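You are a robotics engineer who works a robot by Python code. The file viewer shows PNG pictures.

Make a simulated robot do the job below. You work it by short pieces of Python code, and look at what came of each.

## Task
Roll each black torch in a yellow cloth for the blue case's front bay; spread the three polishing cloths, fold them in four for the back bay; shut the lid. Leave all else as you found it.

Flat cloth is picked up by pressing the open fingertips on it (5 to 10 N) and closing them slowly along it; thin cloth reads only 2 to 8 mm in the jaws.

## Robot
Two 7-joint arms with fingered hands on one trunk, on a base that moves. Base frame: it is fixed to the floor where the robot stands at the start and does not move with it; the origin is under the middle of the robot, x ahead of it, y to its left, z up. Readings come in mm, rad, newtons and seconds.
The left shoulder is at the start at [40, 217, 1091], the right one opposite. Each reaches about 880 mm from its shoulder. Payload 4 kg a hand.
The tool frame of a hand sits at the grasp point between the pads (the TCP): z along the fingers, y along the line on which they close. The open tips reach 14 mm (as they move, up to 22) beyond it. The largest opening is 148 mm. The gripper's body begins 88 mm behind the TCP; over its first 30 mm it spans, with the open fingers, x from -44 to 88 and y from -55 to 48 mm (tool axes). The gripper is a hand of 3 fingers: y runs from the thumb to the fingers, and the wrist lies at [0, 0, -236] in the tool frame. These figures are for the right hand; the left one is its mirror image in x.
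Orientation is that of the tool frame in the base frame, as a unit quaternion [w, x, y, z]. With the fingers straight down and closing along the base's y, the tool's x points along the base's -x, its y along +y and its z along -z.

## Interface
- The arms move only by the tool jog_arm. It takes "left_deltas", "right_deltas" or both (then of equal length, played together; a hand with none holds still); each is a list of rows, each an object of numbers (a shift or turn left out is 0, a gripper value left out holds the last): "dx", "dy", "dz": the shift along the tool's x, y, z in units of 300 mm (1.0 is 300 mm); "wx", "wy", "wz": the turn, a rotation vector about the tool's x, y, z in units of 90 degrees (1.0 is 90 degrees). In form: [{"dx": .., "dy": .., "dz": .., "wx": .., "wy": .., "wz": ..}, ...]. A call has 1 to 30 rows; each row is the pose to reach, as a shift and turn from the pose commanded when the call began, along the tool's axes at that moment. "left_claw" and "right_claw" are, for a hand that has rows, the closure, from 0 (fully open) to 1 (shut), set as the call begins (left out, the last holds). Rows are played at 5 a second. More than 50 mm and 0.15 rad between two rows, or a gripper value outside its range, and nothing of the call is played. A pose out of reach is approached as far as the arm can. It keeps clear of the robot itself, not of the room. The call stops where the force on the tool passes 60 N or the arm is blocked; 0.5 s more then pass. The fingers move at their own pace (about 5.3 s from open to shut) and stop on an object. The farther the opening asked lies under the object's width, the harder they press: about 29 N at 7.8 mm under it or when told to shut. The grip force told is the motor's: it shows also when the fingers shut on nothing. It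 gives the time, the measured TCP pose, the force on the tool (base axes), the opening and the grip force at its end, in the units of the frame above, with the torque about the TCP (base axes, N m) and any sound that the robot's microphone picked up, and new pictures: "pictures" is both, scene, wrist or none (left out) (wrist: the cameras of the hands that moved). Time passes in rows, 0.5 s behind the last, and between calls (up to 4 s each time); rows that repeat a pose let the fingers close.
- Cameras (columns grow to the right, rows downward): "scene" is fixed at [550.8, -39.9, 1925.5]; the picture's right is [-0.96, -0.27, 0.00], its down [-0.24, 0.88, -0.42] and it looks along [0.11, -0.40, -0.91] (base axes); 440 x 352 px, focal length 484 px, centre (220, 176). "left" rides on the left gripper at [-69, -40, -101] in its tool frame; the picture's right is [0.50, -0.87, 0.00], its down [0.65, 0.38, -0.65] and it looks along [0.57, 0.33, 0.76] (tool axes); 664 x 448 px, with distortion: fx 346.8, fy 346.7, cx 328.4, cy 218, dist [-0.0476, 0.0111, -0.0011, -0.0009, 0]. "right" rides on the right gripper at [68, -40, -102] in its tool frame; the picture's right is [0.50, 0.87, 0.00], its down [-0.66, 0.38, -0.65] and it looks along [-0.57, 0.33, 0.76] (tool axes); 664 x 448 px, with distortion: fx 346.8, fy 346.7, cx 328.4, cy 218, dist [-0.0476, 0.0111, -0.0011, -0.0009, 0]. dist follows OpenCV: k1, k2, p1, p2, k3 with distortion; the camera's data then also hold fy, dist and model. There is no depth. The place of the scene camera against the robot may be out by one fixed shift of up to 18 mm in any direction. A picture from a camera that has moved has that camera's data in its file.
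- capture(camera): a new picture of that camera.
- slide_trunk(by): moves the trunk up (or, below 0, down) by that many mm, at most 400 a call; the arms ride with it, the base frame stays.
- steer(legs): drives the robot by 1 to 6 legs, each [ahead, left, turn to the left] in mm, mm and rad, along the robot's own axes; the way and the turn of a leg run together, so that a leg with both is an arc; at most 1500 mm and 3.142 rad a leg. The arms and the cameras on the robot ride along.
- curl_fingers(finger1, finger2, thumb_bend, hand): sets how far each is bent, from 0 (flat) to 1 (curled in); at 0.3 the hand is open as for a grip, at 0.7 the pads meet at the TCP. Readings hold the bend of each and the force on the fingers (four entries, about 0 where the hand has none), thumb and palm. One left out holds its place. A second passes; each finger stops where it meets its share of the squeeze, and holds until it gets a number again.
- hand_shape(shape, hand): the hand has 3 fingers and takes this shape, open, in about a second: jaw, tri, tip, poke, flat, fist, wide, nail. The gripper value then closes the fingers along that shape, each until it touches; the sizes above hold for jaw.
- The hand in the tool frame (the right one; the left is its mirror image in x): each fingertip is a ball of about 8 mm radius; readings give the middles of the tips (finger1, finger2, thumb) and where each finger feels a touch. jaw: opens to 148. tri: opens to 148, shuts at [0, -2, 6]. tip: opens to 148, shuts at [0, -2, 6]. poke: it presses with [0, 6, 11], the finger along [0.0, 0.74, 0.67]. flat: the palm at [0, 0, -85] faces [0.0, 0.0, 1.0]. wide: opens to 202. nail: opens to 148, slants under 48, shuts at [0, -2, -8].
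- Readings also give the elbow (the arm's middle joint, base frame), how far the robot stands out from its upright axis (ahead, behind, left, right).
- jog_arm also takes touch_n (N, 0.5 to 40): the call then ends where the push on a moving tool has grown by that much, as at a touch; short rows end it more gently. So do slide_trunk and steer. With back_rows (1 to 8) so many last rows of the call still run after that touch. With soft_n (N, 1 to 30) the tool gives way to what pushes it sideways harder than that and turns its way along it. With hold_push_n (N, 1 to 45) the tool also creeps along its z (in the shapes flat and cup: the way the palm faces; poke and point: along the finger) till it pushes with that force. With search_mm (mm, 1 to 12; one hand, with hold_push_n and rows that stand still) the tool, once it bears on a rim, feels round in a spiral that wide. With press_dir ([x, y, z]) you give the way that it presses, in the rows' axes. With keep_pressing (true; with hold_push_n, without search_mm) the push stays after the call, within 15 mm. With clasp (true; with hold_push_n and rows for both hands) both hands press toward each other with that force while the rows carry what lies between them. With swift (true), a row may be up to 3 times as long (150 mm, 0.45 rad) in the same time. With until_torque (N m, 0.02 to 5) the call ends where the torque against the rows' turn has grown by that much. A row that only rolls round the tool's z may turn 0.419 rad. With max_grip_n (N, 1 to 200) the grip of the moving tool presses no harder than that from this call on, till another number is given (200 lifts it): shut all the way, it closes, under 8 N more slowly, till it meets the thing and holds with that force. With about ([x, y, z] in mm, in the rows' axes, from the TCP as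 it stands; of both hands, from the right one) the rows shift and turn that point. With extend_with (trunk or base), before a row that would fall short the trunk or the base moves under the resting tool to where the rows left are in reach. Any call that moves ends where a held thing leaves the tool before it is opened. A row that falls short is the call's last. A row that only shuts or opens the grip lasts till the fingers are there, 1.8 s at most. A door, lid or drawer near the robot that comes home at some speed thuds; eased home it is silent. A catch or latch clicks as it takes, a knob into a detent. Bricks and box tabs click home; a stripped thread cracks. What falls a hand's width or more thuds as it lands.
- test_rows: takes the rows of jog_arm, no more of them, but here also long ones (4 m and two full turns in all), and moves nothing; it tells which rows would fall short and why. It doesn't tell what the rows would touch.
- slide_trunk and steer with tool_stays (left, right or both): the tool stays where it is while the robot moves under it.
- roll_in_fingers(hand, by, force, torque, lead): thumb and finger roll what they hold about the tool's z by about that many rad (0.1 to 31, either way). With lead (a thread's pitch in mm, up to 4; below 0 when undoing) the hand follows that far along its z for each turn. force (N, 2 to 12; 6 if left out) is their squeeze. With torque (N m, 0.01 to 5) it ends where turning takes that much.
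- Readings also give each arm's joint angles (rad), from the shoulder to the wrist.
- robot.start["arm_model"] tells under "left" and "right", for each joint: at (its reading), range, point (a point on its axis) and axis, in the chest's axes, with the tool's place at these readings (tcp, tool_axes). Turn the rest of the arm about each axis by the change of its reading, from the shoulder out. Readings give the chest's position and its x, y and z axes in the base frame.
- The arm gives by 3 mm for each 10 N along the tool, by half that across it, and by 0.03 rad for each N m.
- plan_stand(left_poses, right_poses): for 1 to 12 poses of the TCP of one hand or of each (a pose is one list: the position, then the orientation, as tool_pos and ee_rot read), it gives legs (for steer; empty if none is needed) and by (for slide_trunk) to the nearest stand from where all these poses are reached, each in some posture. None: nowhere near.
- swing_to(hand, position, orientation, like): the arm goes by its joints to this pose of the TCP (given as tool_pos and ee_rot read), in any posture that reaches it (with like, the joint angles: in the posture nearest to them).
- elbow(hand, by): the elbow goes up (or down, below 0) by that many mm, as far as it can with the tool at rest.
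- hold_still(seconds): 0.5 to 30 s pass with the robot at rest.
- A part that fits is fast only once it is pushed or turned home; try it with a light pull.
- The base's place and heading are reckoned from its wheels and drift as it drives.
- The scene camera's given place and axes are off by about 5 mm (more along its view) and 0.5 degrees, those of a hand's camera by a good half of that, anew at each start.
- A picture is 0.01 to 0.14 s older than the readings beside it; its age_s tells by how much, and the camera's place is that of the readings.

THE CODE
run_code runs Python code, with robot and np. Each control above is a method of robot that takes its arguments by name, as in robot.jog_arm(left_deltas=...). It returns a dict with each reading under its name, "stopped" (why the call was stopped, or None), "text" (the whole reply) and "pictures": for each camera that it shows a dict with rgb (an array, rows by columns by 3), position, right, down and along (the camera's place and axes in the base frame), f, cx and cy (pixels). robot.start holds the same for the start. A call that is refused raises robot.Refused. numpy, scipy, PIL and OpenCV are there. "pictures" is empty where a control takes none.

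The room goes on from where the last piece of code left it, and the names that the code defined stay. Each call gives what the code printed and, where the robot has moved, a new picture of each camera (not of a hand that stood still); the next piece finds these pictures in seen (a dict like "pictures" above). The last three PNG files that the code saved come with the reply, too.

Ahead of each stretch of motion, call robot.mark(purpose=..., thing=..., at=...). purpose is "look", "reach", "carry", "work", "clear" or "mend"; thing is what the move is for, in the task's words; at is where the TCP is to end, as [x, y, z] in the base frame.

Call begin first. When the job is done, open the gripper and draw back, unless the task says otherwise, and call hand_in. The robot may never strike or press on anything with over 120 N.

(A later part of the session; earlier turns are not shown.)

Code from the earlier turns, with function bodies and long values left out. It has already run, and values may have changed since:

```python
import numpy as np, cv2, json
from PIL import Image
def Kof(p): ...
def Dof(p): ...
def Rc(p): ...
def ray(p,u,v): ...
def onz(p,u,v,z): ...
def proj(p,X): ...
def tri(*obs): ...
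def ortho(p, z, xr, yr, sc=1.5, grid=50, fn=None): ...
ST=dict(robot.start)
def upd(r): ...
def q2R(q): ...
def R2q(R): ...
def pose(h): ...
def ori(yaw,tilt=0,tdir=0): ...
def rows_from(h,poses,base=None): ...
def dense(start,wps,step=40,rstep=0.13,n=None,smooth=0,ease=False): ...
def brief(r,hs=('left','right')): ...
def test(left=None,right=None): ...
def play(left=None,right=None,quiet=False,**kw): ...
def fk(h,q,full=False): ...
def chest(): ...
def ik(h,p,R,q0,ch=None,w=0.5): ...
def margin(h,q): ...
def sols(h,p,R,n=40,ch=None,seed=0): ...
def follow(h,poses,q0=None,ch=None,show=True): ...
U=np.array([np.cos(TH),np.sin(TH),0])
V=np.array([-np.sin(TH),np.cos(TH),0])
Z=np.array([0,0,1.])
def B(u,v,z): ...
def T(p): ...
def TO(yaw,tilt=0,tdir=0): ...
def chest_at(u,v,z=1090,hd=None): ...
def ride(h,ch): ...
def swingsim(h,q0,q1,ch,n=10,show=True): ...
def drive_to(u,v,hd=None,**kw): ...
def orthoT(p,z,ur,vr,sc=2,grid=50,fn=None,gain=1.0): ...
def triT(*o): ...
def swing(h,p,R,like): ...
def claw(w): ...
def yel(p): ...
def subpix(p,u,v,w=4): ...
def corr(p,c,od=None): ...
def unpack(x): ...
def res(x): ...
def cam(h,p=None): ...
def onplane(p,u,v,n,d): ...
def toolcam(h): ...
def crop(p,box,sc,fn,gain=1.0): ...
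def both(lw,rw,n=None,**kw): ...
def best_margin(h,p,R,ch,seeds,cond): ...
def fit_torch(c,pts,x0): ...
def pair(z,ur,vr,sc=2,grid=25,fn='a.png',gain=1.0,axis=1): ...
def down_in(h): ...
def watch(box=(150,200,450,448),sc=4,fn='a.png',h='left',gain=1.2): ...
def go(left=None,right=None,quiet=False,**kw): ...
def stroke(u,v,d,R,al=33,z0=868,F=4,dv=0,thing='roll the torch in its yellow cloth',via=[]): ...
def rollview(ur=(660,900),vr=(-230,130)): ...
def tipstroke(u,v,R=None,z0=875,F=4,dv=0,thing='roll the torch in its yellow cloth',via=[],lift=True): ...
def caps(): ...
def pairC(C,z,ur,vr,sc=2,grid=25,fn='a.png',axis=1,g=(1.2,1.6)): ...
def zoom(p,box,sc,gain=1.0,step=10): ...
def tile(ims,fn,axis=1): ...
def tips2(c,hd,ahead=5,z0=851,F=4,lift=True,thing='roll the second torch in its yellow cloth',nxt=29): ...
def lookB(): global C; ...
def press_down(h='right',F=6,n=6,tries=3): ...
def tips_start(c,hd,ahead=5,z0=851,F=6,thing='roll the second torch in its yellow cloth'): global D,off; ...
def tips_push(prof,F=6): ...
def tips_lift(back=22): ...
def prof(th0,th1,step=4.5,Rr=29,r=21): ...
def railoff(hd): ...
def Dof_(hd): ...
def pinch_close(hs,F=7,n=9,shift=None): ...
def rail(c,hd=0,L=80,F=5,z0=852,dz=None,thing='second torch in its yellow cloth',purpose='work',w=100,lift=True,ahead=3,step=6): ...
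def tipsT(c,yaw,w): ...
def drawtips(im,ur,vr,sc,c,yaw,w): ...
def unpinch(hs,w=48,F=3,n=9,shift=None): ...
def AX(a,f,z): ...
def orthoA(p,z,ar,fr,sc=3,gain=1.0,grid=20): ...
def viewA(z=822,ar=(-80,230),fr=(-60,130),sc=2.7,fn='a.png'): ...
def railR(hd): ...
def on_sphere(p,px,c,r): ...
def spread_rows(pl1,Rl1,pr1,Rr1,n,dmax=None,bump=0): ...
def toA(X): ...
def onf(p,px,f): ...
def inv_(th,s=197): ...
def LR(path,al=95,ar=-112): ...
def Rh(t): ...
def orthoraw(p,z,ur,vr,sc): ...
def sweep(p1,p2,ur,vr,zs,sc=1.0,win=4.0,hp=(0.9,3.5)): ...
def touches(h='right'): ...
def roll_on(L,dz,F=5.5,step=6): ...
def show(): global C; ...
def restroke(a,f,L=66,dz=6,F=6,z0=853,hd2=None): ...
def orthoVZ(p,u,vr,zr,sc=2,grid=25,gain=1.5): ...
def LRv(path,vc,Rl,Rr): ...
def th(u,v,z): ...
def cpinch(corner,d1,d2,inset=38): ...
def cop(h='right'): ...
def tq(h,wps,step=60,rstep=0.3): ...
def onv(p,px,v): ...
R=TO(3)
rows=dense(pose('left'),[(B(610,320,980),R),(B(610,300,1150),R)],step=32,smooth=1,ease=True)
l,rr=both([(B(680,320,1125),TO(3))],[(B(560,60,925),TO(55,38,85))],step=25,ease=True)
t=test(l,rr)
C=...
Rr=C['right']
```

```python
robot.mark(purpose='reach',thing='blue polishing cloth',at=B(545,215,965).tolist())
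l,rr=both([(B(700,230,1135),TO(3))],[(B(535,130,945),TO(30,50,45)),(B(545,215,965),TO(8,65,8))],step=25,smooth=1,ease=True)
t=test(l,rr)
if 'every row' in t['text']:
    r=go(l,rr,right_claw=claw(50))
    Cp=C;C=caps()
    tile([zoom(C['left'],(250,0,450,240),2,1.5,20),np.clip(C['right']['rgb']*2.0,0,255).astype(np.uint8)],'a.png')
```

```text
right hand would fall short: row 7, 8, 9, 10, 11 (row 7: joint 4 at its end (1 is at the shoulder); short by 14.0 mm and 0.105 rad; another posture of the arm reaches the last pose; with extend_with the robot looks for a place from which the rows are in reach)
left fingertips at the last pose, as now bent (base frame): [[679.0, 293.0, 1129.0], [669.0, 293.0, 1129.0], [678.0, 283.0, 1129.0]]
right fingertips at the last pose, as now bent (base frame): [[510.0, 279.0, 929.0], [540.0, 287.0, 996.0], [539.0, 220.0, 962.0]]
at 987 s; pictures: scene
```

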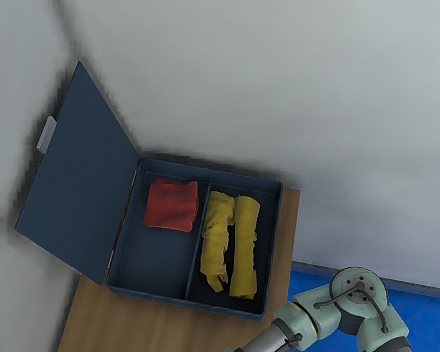

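```python
robot.mark(purpose='reach',thing='blue polishing cloth',at=B(538,305,960).tolist())
rr=dense(pose('right'),[(B(545,200,945),TO(35,52,55)),(B(538,305,960),TO(14,65,14))],step=28,smooth=2,ease=True)
t=test(None,rr)
if 'every row' in t['text']:
    r=go(None,rr,right_claw=claw(56))
    Cp=C;C=caps()
    tile([zoom(C['left'],(250,0,550,240),2,1.5,20),np.clip(C['right']['rgb']*2.0,0,255).astype(np.uint8)],'a.png')
```

```text
every row is in reach
right fingertips at the last pose, as now bent (base frame): [[493.0, 366.0, 924.0], [522.0, 377.0, 991.0], [529.0, 311.0, 958.0]]
t 990.5 stopped None
right pos [509.6 350.4 960. ] z [0.86, 0.3, -0.42] y [-0.33, 0.94, -0.0] F [-0.2, -0.1, -1.4] w 54.6 gf 0.0 ff [0.0, 0.0, 0.0, 0.0, 0.0, 0.0] q [0.606, 0.096, -1.274, 2.332, 0.45, -2.318, 0.211] elb [355.0, 56.0, 902.0]
  > right joints allow a turn about the tool's z of: [0.698, -4.887]
at 991 s; pictures: scene, right, a.png
```

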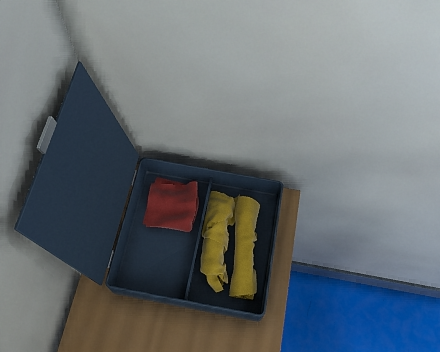

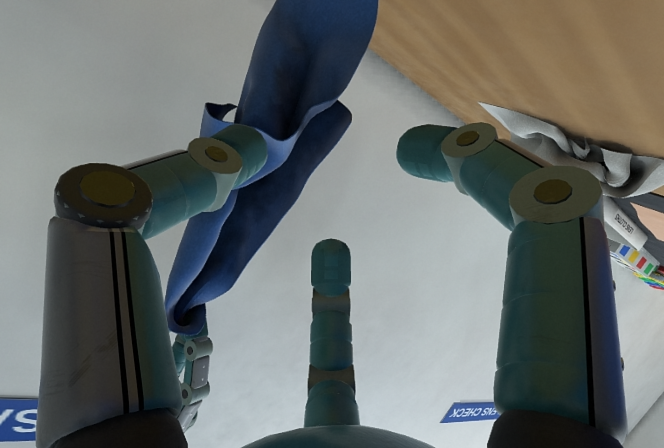

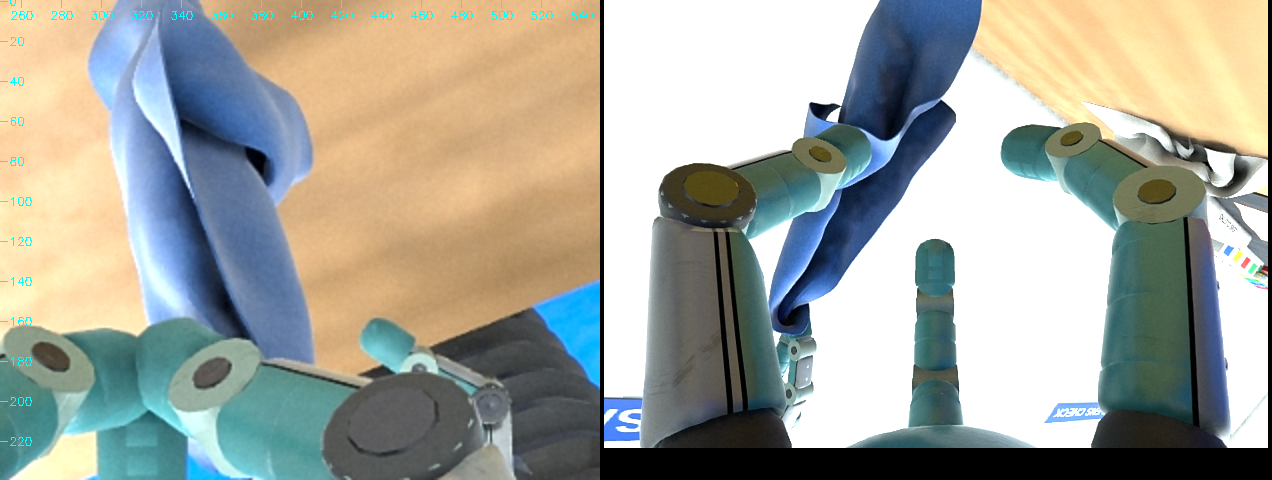

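```python
R1,R2=Cp['right'],C['right']
for b in [(352,116),(339,100),(346,106)]: print(b,triT((R1,299,257),(R2,*b)))
print(triT((R1,293,283),(R2,270,141)),triT((R1,293,283),(R2,300,135)),triT((R1,293,283),(R2,313,109)))
im=Image.fromarray(np.clip(R2['rgb']*2.6,0,255).astype(np.uint8))
Image.fromarray(zoom(R2,(150,0,420,350),3,3.0,20)).save('a.png')
```

```text
(352, 116) (array([619.7, 344.3, 921.2]), [0.6, 0.6])
(339, 100) (array([617.1, 330.3, 919.9]), [3.0, 3.0])
(346, 106) (array([618.3, 336.8, 920. ]), [2.4, 2.4])
(array([618.7, 303.6, 954.2]), [1.3, 1.3]) (array([622. , 320. , 948.9]), [3.8, 3.8]) (array([620.9, 319.3, 940.6]), [12.2, 12.2])
at 991 s; pictures: a.png
```

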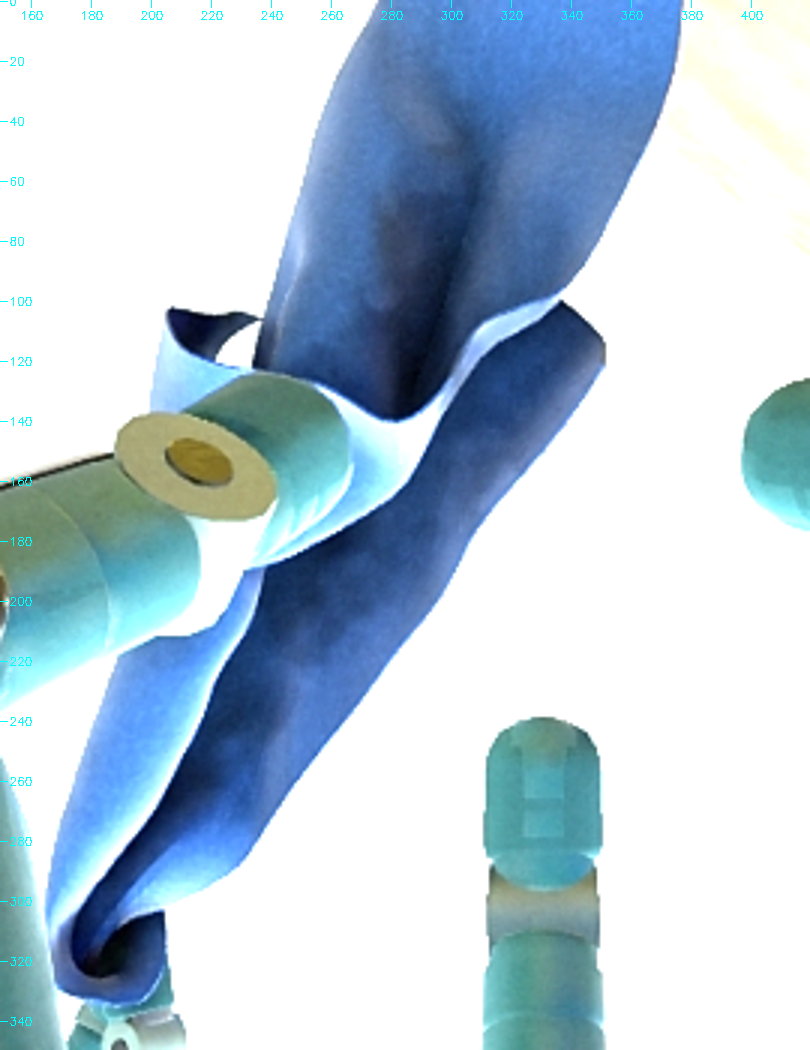

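```python
def match(pa,ptsa,pb,curve,n=30):
    cv=np.array(curve,float);cv=np.vstack([np.linspace(cv[i],cv[i+1],n) for i in range(len(cv)-1)])
    for a in ptsa:
        res=[(tri((pa,*a),(pb,*b)),b) for b in cv];(X,e),b=min(res,key=lambda r:r[0][1][0]+1e-3*abs(r[1][0]))
        print(a,np.round(b).tolist(),np.round(T(X)).tolist(),e)
print('front hem');match(R2,[(280,140),(300,122),(312,107),(336,98),(350,80),(362,55),(376,10)],R1,[(280,285),(293,283),(295,273),(291,262),(291,252),(289,240),(285,220),(279,192)])
print('K2 hem');match(R2,[(352,118),(330,152),(305,182),(275,225),(232,286)],R1,[(299,257),(296,285),(290,315),(280,350),(264,392)])
print('K2 bottom');match(R2,[(345,107),(339,100)],R1,[(299,257),(290,255),(275,252),(260,248)])
```

```text
front hem
(280, 140) [292.0, 283.0] [621.0, 310.0, 953.0] [0.1, 0.1]
(300, 122) [294.0, 270.0] [620.0, 316.0, 938.0] [0.1, 0.1]
(312, 107) [291.0, 260.0] [625.0, 320.0, 927.0] [0.0, 0.0]
(336, 98) [291.0, 251.0] [628.0, 333.0, 915.0] [0.0, 0.0]
(350, 80) [289.0, 239.0] [631.0, 338.0, 901.0] [0.0, 0.0]
(362, 55) [286.0, 226.0] [635.0, 340.0, 884.0] [0.1, 0.1]
(376, 10) [281.0, 202.0] [642.0, 338.0, 855.0] [0.1, 0.1]
K2 hem
(352, 118) [299.0, 257.0] [620.0, 345.0, 922.0] [0.1, 0.1]
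(330, 152) [297.0, 277.0] [622.0, 343.0, 946.0] [0.1, 0.1]
(305, 182) [293.0, 298.0] [625.0, 338.0, 970.0] [0.0, 0.0]
(275, 225) [286.0, 331.0] [632.0, 336.0, 1006.0] [0.0, 0.0]
(232, 286) [265.0, 389.0] [654.0, 337.0, 1070.0] [0.2, 0.2]
K2 bottom
(345, 107) [273.0, 252.0] [654.0, 355.0, 914.0] [0.0, 0.0]
(339, 100) [263.0, 249.0] [668.0, 356.0, 910.0] [0.0, 0.0]
at 991 s; pictures: none, as the robot has not moved
```

```python
robot.mark(purpose='reach',thing='blue polishing cloth',at=B(637,351,950).tolist())
R=TO(14,70,14)
rr=dense(pose('right'),[(B(580,337,962),R),(B(606,343.5,957),R)],step=16,smooth=1,ease=True)
t=test(None,rr)
if 'every row' in t['text']:
    r=go(None,rr,right_claw=claw(33))
    C2=C;C=caps()
    Image.fromarray(zoom(C['right'],(150,0,520,350),2.6,2.8,20)).save('a.png')
    p,R=pose('right');print([np.round(T(p+R.apply(t))).tolist() for t in ST['right_fingertips']])
    print(np.round(proj(C['right'],np.array([B(620,345,922),B(622,343,946),B(625,338,970),B(621,310,953),B(620,316,938),B(628,333,915)]))))
```

```text
every row is in reach
right fingertips at the last pose, as now bent (base frame): [[564.0, 408.0, 927.0], [584.0, 415.0, 985.0], [592.0, 361.0, 956.0]]
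t 992.8 stopped None
right pos [574.7 393.5 957.7] z [0.89, 0.3, -0.34] y [-0.32, 0.95, 0.0] F [-0.2, 0.6, -0.9] w 33.0 gf 0.2 ff [0.1, 0.0, 0.0, 0.0, 0.0, 0.0] q [0.789, 0.093, -1.365, 2.061, 0.328, -2.019, 0.26] elb [403.0, 63.1, 946.0]
  > right joints allow a turn about the tool's z of: [1.222, -4.189]
[[601.0, 355.0, 936.0], [616.0, 358.0, 975.0], [617.0, 321.0, 956.0]]
[[364. 106.]
 [329. 158.]
 [290. 202.]
 [247. 143.]
 [281. 112.]
 [340.  71.]]
at 993 s; pictures: scene, right, a.png
```

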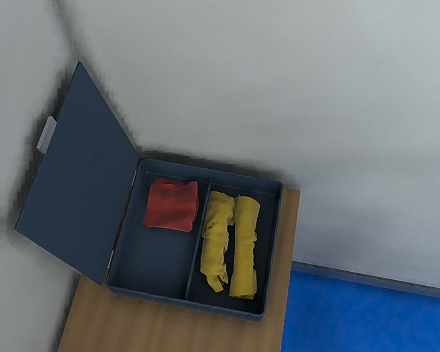

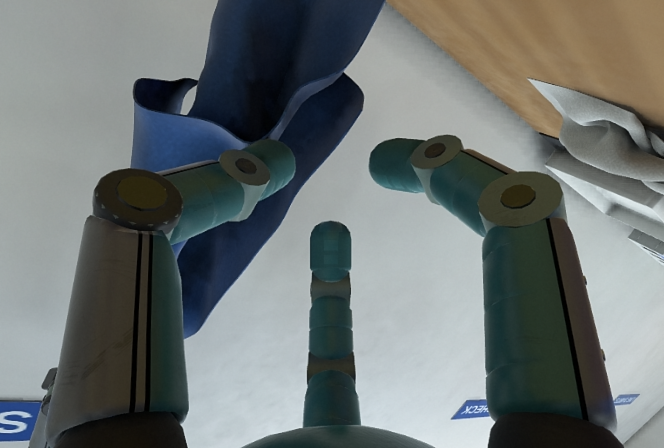

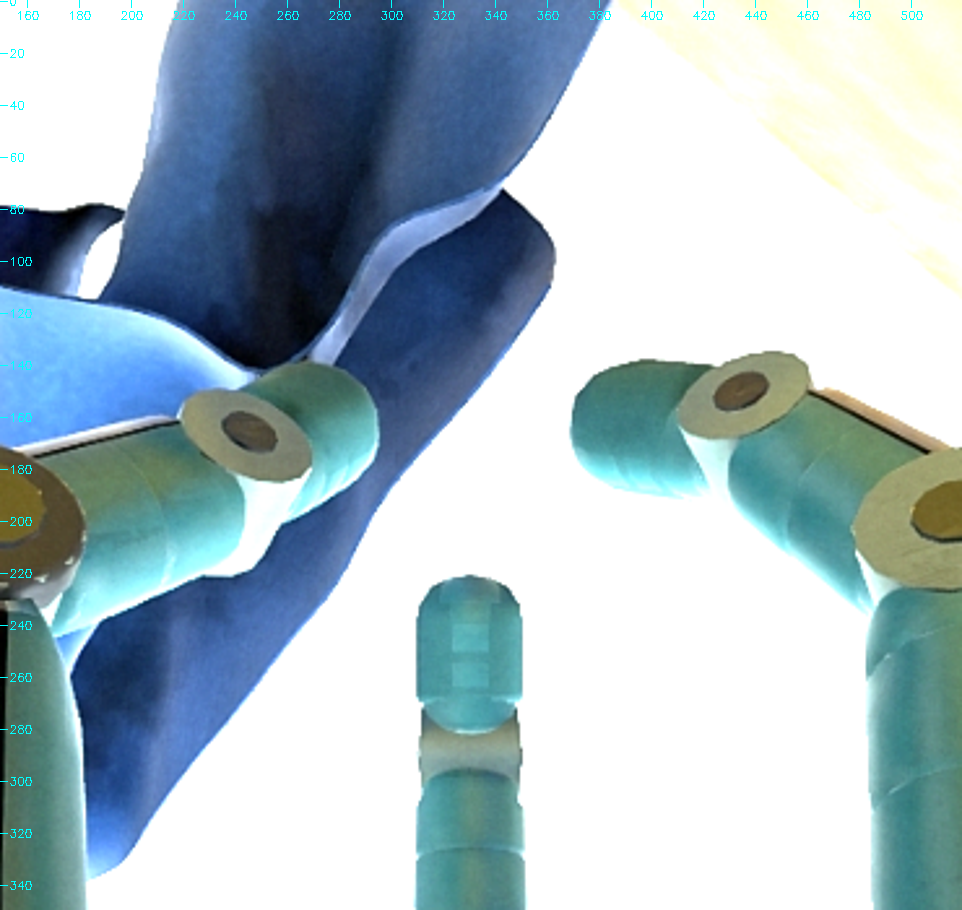

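```python
R=TO(14,70,14)
rr=dense(pose('right'),[(B(637,352,950),R)],step=11)
r=go(None,rr,quiet=True)
C=caps();a=zoom(C['right'],(150,0,520,350),1.8,2.8,20)
rr=[(B(637,352-min(k,4)*0.6,950),R) for k in range(1,8)]
r=play(None,rr,right_claw=1.0)
C=caps()
tile([a,zoom(C['right'],(150,0,520,350),1.8,2.8,20)],'a.png')
```

```text
t 996.1 stopped None
right pos [604.3 403.1 949.4] z [0.89, 0.31, -0.34] y [-0.33, 0.95, 0.0] F [15.8, 14.2, -5.9] w 0.0 gf 28.9 ff [0.0, 0.0, 0.0, 0.0, 0.1, 0.0] q [0.859, 0.103, -1.391, 1.955, 0.323, -1.89, 0.267] elb [420.0, 60.0, 964.0]
  > right joints allow a turn about the tool's z of: [1.396, -4.538]
at 996 s; pictures: scene, right, a.png
```

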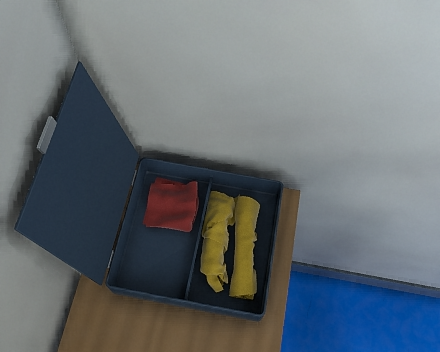

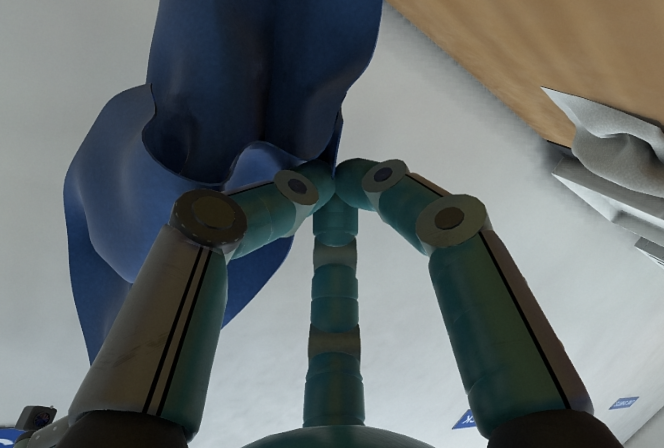

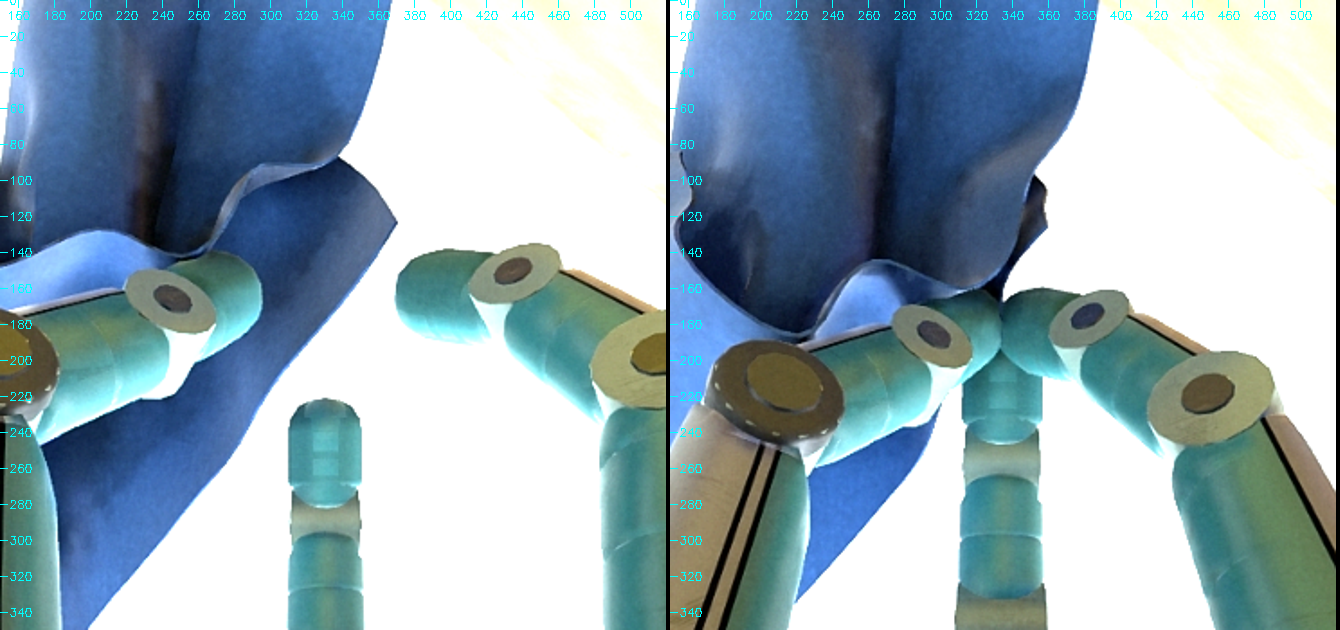

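```python
r=upd(robot.hold_still(seconds=0.5));brief(r)
print(ST['right_ft_torque'],ST['right_fingertips'],ST['right_touch'])
C=caps()
tile([np.clip(C['left']['rgb']*1.4,0,255).astype(np.uint8),np.clip(C['right']['rgb']*2.4,0,255).astype(np.uint8)],'a.png')
```

```text
t 998.8 stopped None
left pos [ 650.7  379.2 1124.7] z [0.01, -0.0, -1.0] y [-0.14, 0.99, -0.0] F [-0.2, 0.1, -0.2] w 0.0 gf 29.3 ff [0.0, 0.0, 0.1, 0.0, 0.1, 0.0] q [2.039, 0.209, -1.92, 1.152, -1.662, 1.869, -1.258] elb [423.0, 552.0, 1354.0]
right pos [605.  403.1 950.2] z [0.89, 0.31, -0.35] y [-0.33, 0.95, 0.0] F [-0.4, 0.9, -1.3] w 0.0 gf 29.6 ff [0.1, 0.2, 0.0, 0.1, 0.1, 0.0] q [0.86, 0.099, -1.384, 1.953, 0.332, -1.895, 0.264] elb [420.0, 62.0, 965.0]
[-0.02, -0.27, -0.13] [[7.1, 3.9, 8.3], [-1.7, 2.5, 6.3], [-0.6, -7.0, 7.4]] [None, None, [-1.1, -13.4, 17.5]]
at 999 s; pictures: scene, a.png
```

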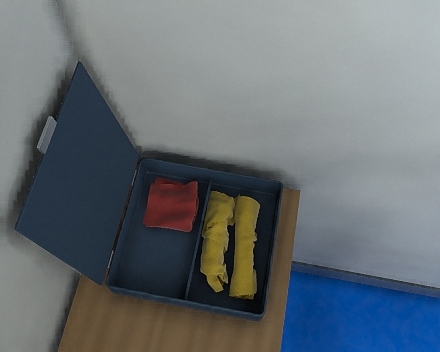

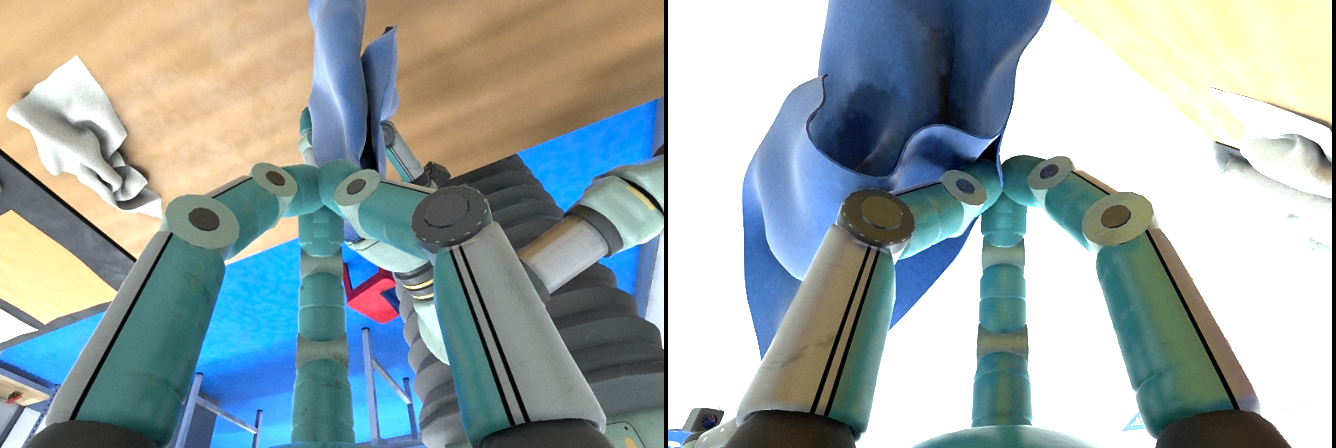

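```python
robot.mark(purpose='work',thing='blue polishing cloth',at=B(590,335,985).tolist())
R=TO(12,60,12)
rr=dense(pose('right'),[(B(595,338,982),R)],step=12)
r=go(None,rr)
C=caps()
tile([np.clip(C['left']['rgb']*1.4,0,255).astype(np.uint8),np.clip(C['right']['rgb']*2.4,0,255).astype(np.uint8)],'a.png')
```

```text
t 1000.2 stopped None
right pos [563.5 387.1 981.8] z [0.83, 0.25, -0.5] y [-0.29, 0.96, 0.0] F [0.0, 0.6, -1.0] w 0.0 gf 28.7 ff [0.1, 0.0, 0.0, 0.1, 0.0, 0.1] q [0.742, -0.024, -1.141, 2.121, 0.658, -2.344, 0.225] elb [391.0, 102.0, 939.0]
  > right joints allow a turn about the tool's z of: [0.873, -4.538]
at 1000 s; pictures: scene, right, a.png
```

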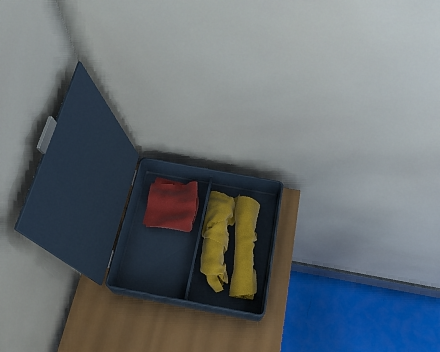

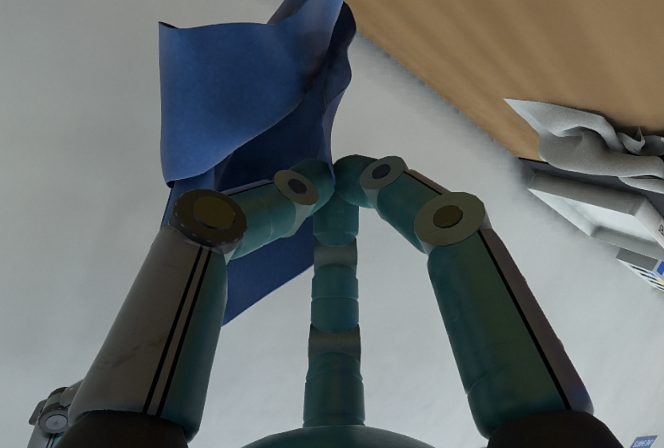

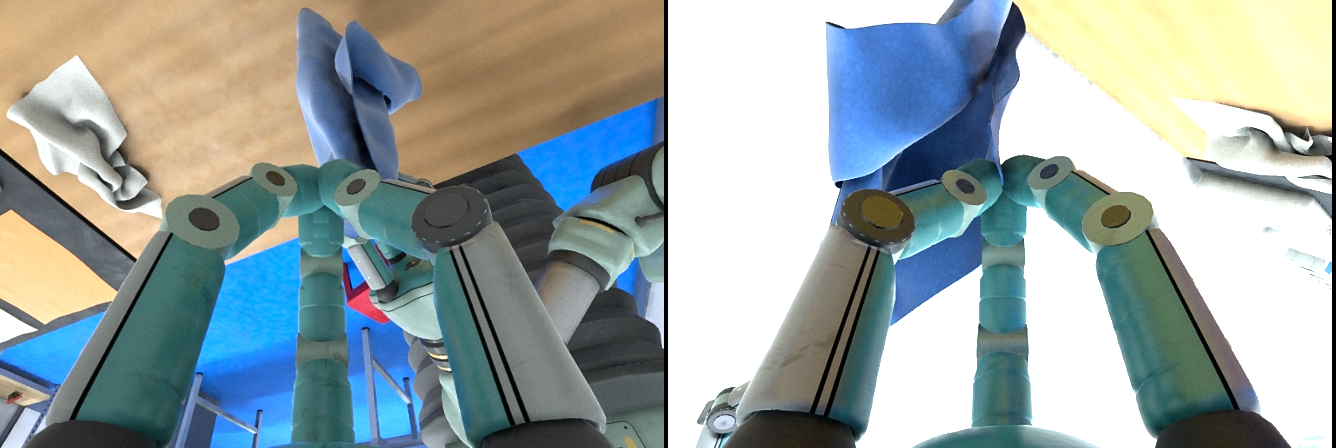

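```python
robot.mark(purpose='work',thing='blue polishing cloth',at=B(545,320,1060).tolist())
l,rr=both([(B(695,320,1100),TO(-25))],[(B(565,328,1020),TO(8,42,8)),(B(545,320,1065),TO(0,22,0))],step=14,smooth=1,ease=True)
t=test(l,rr)
if 'every row' in t['text']:
    r=go(l,rr)
    C=caps()
    tile([np.clip(C['left']['rgb']*1.4,0,255).astype(np.uint8),np.clip(C['right']['rgb']*2.2,0,255).astype(np.uint8)],'a.png')
```

```text
every row is in reach
left fingertips at the last pose, as now bent (base frame): [[669.0, 380.0, 1094.0], [660.0, 384.0, 1094.0], [664.0, 371.0, 1094.0]]
right fingertips at the last pose, as now bent (base frame): [[512.0, 368.0, 1055.0], [520.0, 368.0, 1060.0], [519.0, 358.0, 1058.0]]
t 1004.8 stopped None
left pos [ 665.7  375.9 1100.1] z [-0.0, -0.01, -1.0] y [0.35, 0.94, -0.01] F [0.1, 0.3, 0.6] w 0.0 gf 28.9 ff [0.0, 0.0, 0.0, 0.0, 0.0, 0.1] q [1.99, 0.173, -1.941, 1.073, -1.651, 1.845, -1.787] elb [433.0, 540.0, 1337.0]
right pos [ 515.9  365.2 1065. ] z [0.38, 0.03, -0.93] y [-0.08, 1.0, -0.0] F [0.2, 0.2, -0.6] w 0.0 gf 28.7 ff [0.1, 0.0, 0.0, 0.0, 0.1, 0.0] q [1.796, 0.051, -1.517, 1.895, 2.117, -2.053, 0.96] elb [494.0, 87.0, 1282.0]
  > left joints allow a turn about the tool's z of: [1.047, -4.887]
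  > right joints allow a turn about the tool's z of: [2.793, -4.363]
at 1005 s; pictures: scene, right, left, a.png
```

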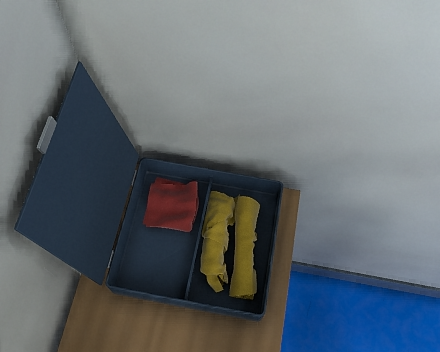

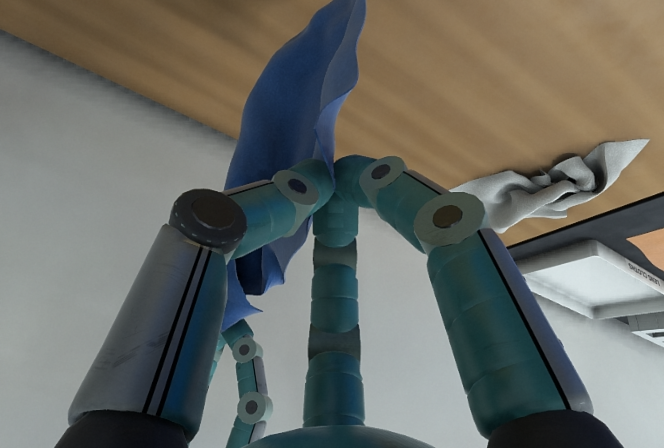

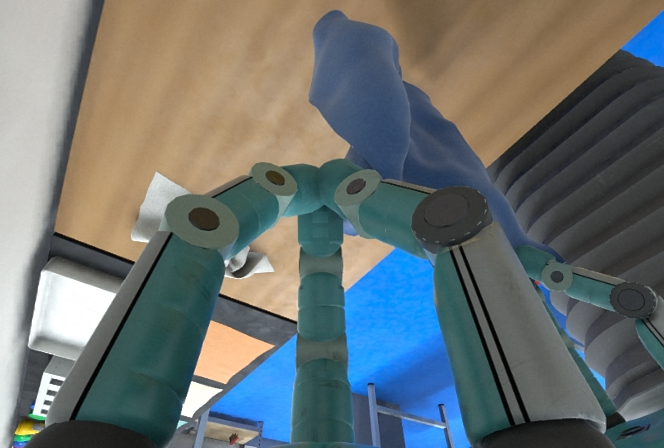

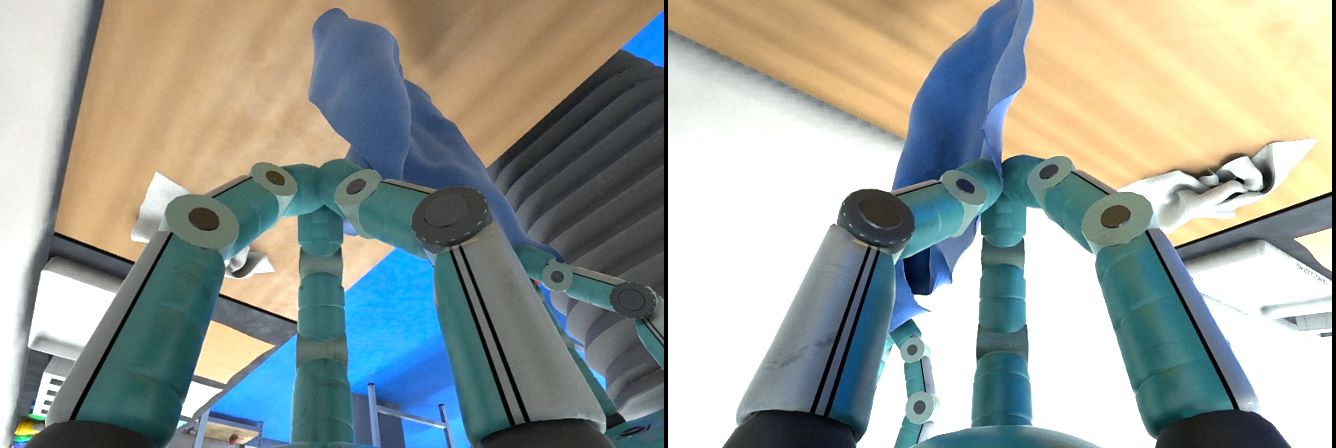

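```python
robot.mark(purpose='work',thing='blue polishing cloth',at=B(528,320,1075).tolist())
l,rr=both([(B(706,320,1075),TO(-48))],[(B(530,320,1075),TO(0,12,0))],step=8,rstep=.08,ease=True)
t=test(l,rr)
if 'every row' in t['text']:
    r=go(l,rr)
    C=caps()
    tile([np.clip(C['left']['rgb']*1.5,0,255).astype(np.uint8),np.clip(C['right']['rgb']*2.2,0,255).astype(np.uint8)],'a.png')
```

```text
every row is in reach
left fingertips at the last pose, as now bent (base frame): [[681.0, 381.0, 1069.0], [674.0, 388.0, 1069.0], [673.0, 375.0, 1069.0]]
right fingertips at the last pose, as now bent (base frame): [[496.0, 366.0, 1066.0], [504.0, 367.0, 1069.0], [503.0, 357.0, 1068.0]]
t 1006.7 stopped None
left pos [ 675.4  378.8 1075.1] z [-0.0, 0.0, -1.0] y [0.68, 0.73, -0.0] F [-1.7, -0.1, -0.1] w 0.0 gf 29.2 ff [0.1, 0.1, 0.1, 0.0, 0.0, 0.1] q [1.948, 0.162, -1.96, 1.049, -1.656, 1.803, -2.182] elb [440.0, 537.0, 1322.0]
right pos [ 501.1  364.  1074.9] z [0.21, 0.02, -0.98] y [-0.09, 1.0, 0.0] F [2.1, -0.4, -0.6] w 0.0 gf 28.5 ff [0.0, 0.0, 0.0, 0.1, 0.0, 0.1] q [1.81, 0.058, -1.48, 1.798, 2.293, -2.037, 0.859] elb [493.0, 84.0, 1288.0]
  > left joints allow a turn about the tool's z of: [0.698, -5.236]
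  > right joints allow a turn about the tool's z of: [3.142, -4.363]
at 1007 s; pictures: scene, right, left, a.png
```

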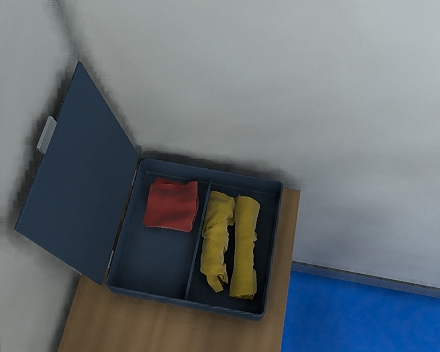

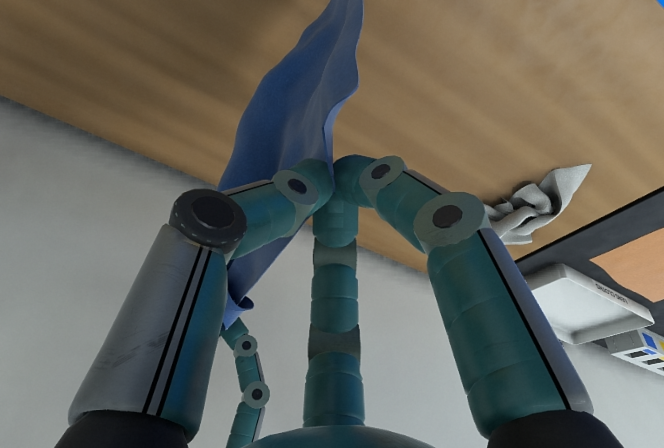

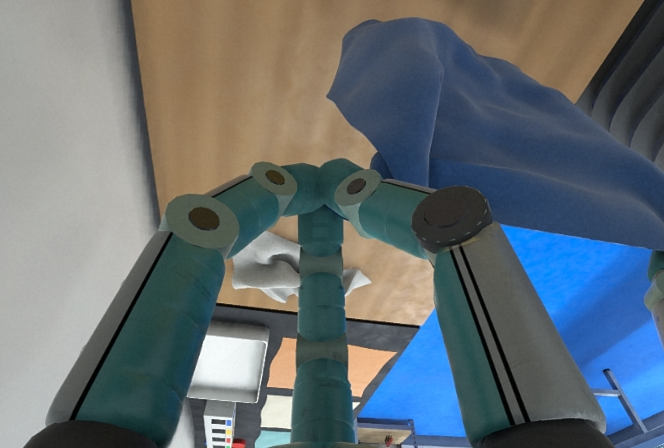

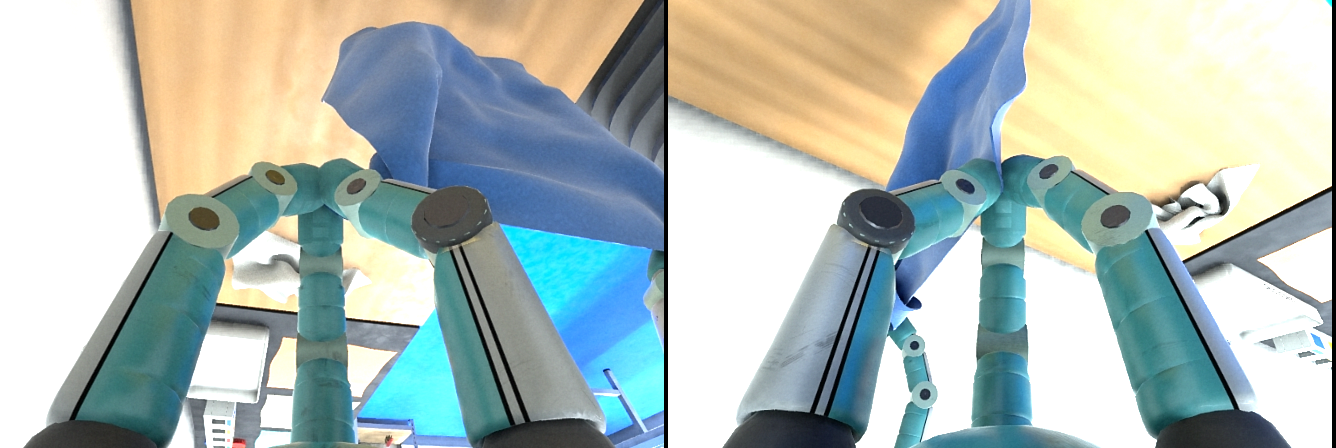

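```python
def orthoUZ(p,v,ur,zr,sc=2,grid=25,gain=1.5):
    H=int((zr[1]-zr[0])*sc);W=int((ur[1]-ur[0])*sc);vv,uu=np.mgrid[0:H,0:W]
    X=np.outer(zr[1]-vv.ravel()/sc,Z)+np.outer(ur[0]+uu.ravel()/sc,U)+V*v
    m=proj(p,X).astype(np.float32)
    im=np.ascontiguousarray(np.clip(cv2.remap(p['rgb'],m[:,0].reshape(H,W),m[:,1].reshape(H,W),cv2.INTER_CUBIC)*gain,0,255).astype(np.uint8));ov=im.copy()
    for z in range(int(np.ceil(zr[0]/grid))*grid,int(zr[1])+1,grid): cv2.line(ov,(0,int((zr[1]-z)*sc)),(W,int((zr[1]-z)*sc)),(255,255,255),1)
    for y in range(int(np.ceil(ur[0]/grid))*grid,int(ur[1])+1,grid): cv2.line(ov,(int((y-ur[0])*sc),0),(int((y-ur[0])*sc),H),(255,255,255),1)
    im=cv2.addWeighted(ov,.25,im,.75,0)
    for z in range(int(np.ceil(zr[0]/grid))*grid,int(zr[1])+1,grid): cv2.putText(im,str(z),(2,int((zr[1]-z)*sc)-2),0,.4,(0,255,255),1)
    for y in range(int(np.ceil(ur[0]/grid))*grid,int(ur[1])+1,grid): cv2.putText(im,str(y),(int((y-ur[0])*sc)+2,12),0,.4,(0,255,255),1)
    return im
C=caps()
tile([orthoUZ(C[h],320,(480,780),(780,1100),2.2,25,g) for h,g in(('left',1.8),('right',2.4))],'a.png')
tile([zoom(C['left'],(300,0,664,270),2.4,1.8,20),zoom(C['right'],(190,0,390,350),2,2.6,20)],'b.png')
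```

```text
at 1008 s; pictures: a.png, b.png
```

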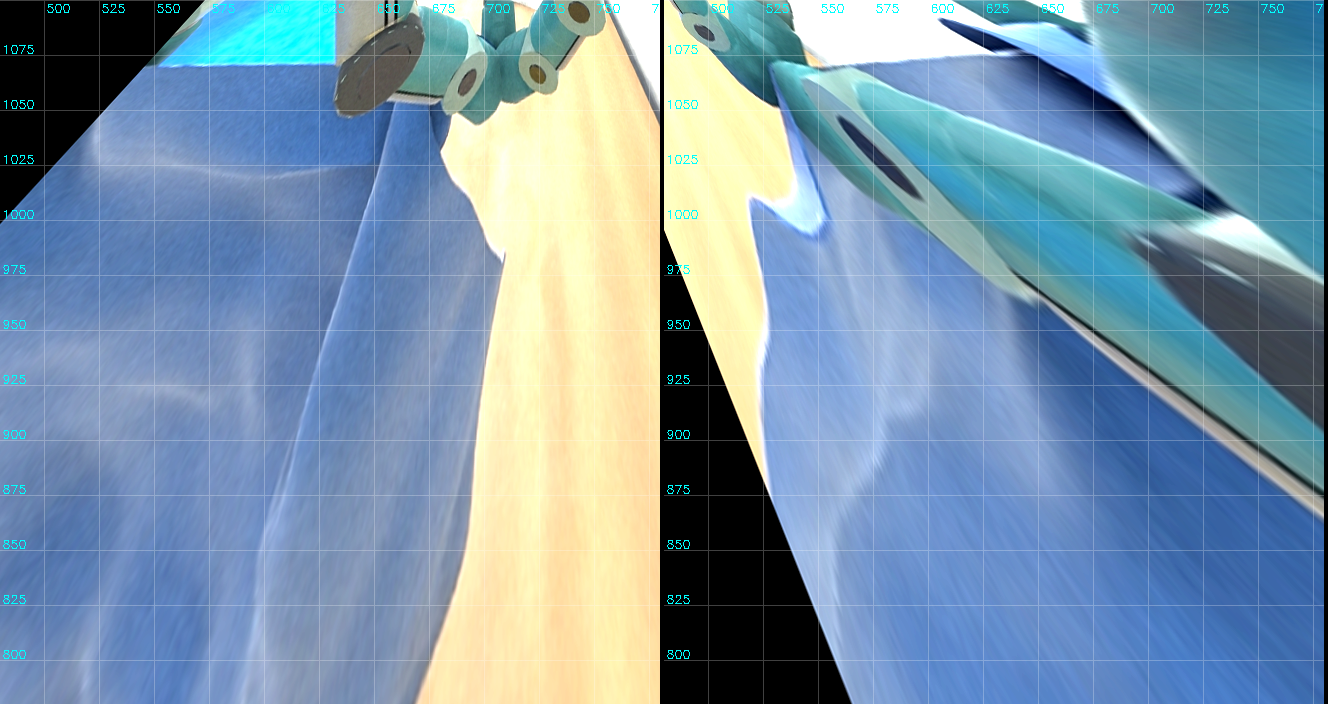

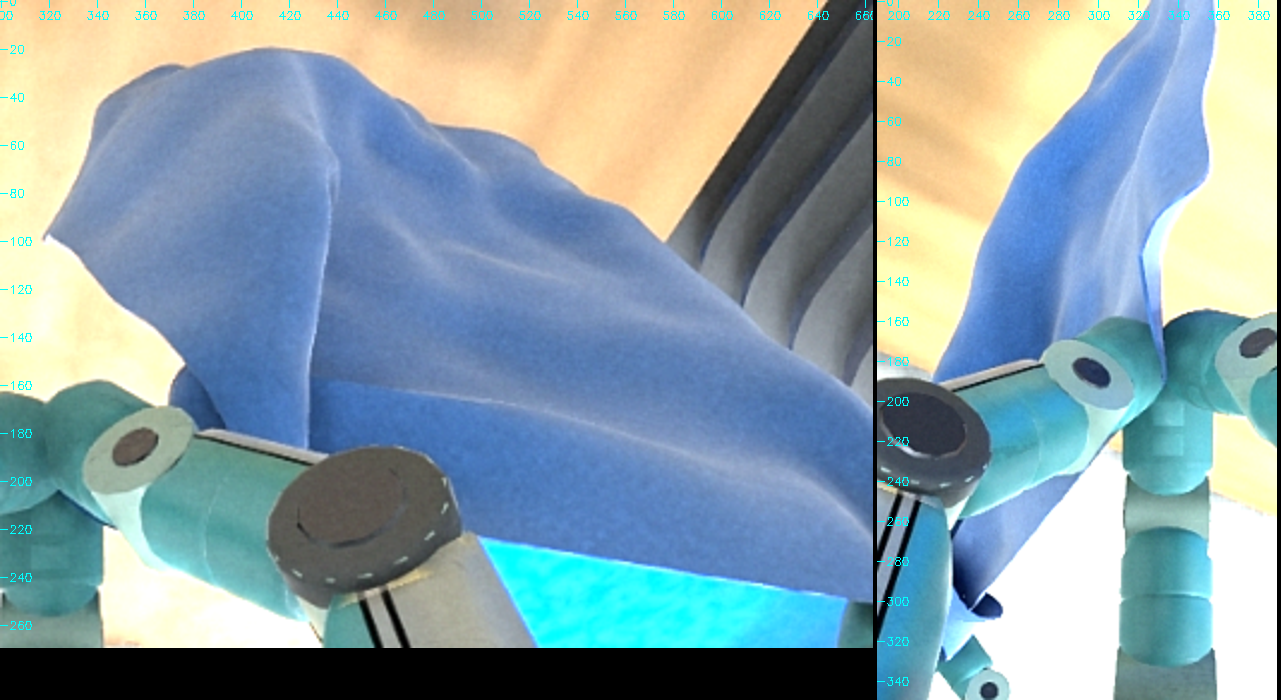

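```python
ims=[]
for k in range(2):
    r=upd(robot.hold_still(seconds=0.7));print(ST['left_ft_force'],ST['right_ft_force'],ST['right_gripper_force'],ST['right_fingertips'],ST['left_fingertips'])
    C=caps();ims.append(np.concatenate([zoom(C['left'],(290,0,664,350),1.3,1.8,40),zoom(C['right'],(190,0,390,350),1.3,2.4,40)],1))
tile(ims,'a.png')
```

```text
[-2.1, -0.3, 0.2] [2.3, -0.2, -0.5] 28.8 [[6.7, 2.6, 7.8], [-1.7, 2.5, 6.3], [-0.6, -7.0, 7.4]] [[-2.4, 4.9, 5.8], [7.9, 5.7, 6.5], [-0.1, -5.1, 6.2]]
[-2.4, 0.0, 0.1] [2.4, -0.3, -0.7] 28.5 [[6.7, 2.6, 7.8], [-1.7, 2.5, 6.3], [-0.6, -7.0, 7.4]] [[-2.4, 4.9, 5.8], [7.9, 5.7, 6.5], [-0.1, -5.1, 6.2]]
at 1010 s; pictures: scene, a.png
```

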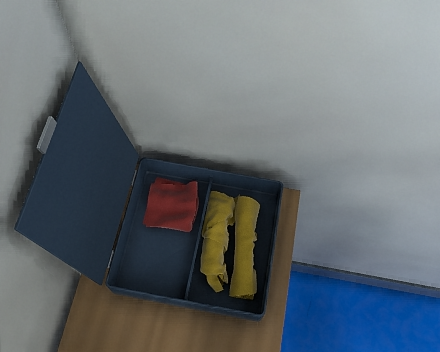

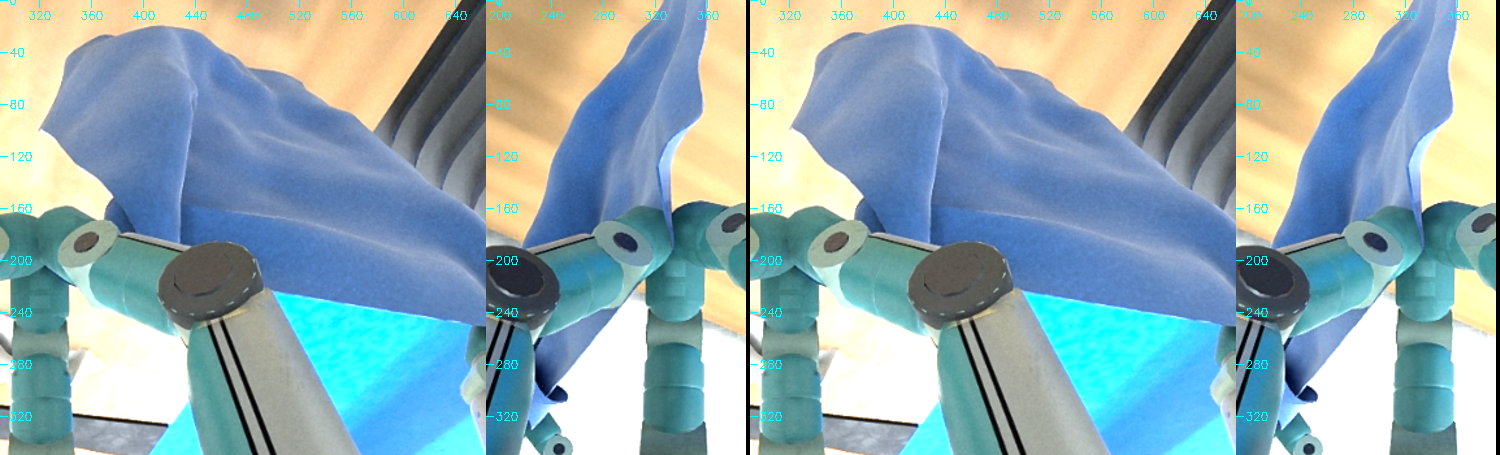

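```python
tile([np.rot90(zoom(C['right'],(205,225,325,365),6,3.0,20),2),zoom(C['left'],(310,120,460,260),5,2.4,20)],'a.png')
print(T(C['left']['position']),T(C['right']['position']))
for p in [(318,98),(343,40),(372,27),(435,22),(480,52),(520,58),(560,85),(620,140)]:
    print(p,[np.round(T(onz(C['left'],*p,z)))[:2].tolist() for z in (840,870,900,950)])
```

```text
[ 720.8  243.7 1175.1] [ 440.5  278.6 1160.9]
(318, 98) [[701.0, 377.0], [702.0, 365.0], [704.0, 353.0], [707.0, 333.0]]
(343, 40) [[689.0, 320.0], [692.0, 313.0], [695.0, 306.0], [700.0, 295.0]]
(372, 27) [[667.0, 304.0], [672.0, 298.0], [677.0, 293.0], [685.0, 284.0]]
(435, 22) [[615.0, 288.0], [624.0, 284.0], [634.0, 280.0], [649.0, 273.0]]
(480, 52) [[564.0, 301.0], [578.0, 296.0], [592.0, 291.0], [615.0, 282.0]]
(520, 58) [[525.0, 298.0], [542.0, 293.0], [560.0, 288.0], [589.0, 280.0]]
(560, 85) [[471.0, 311.0], [494.0, 305.0], [516.0, 299.0], [553.0, 289.0]]
(620, 140) [[366.0, 349.0], [398.0, 339.0], [429.0, 330.0], [482.0, 314.0]]
at 1010 s; pictures: a.png
```

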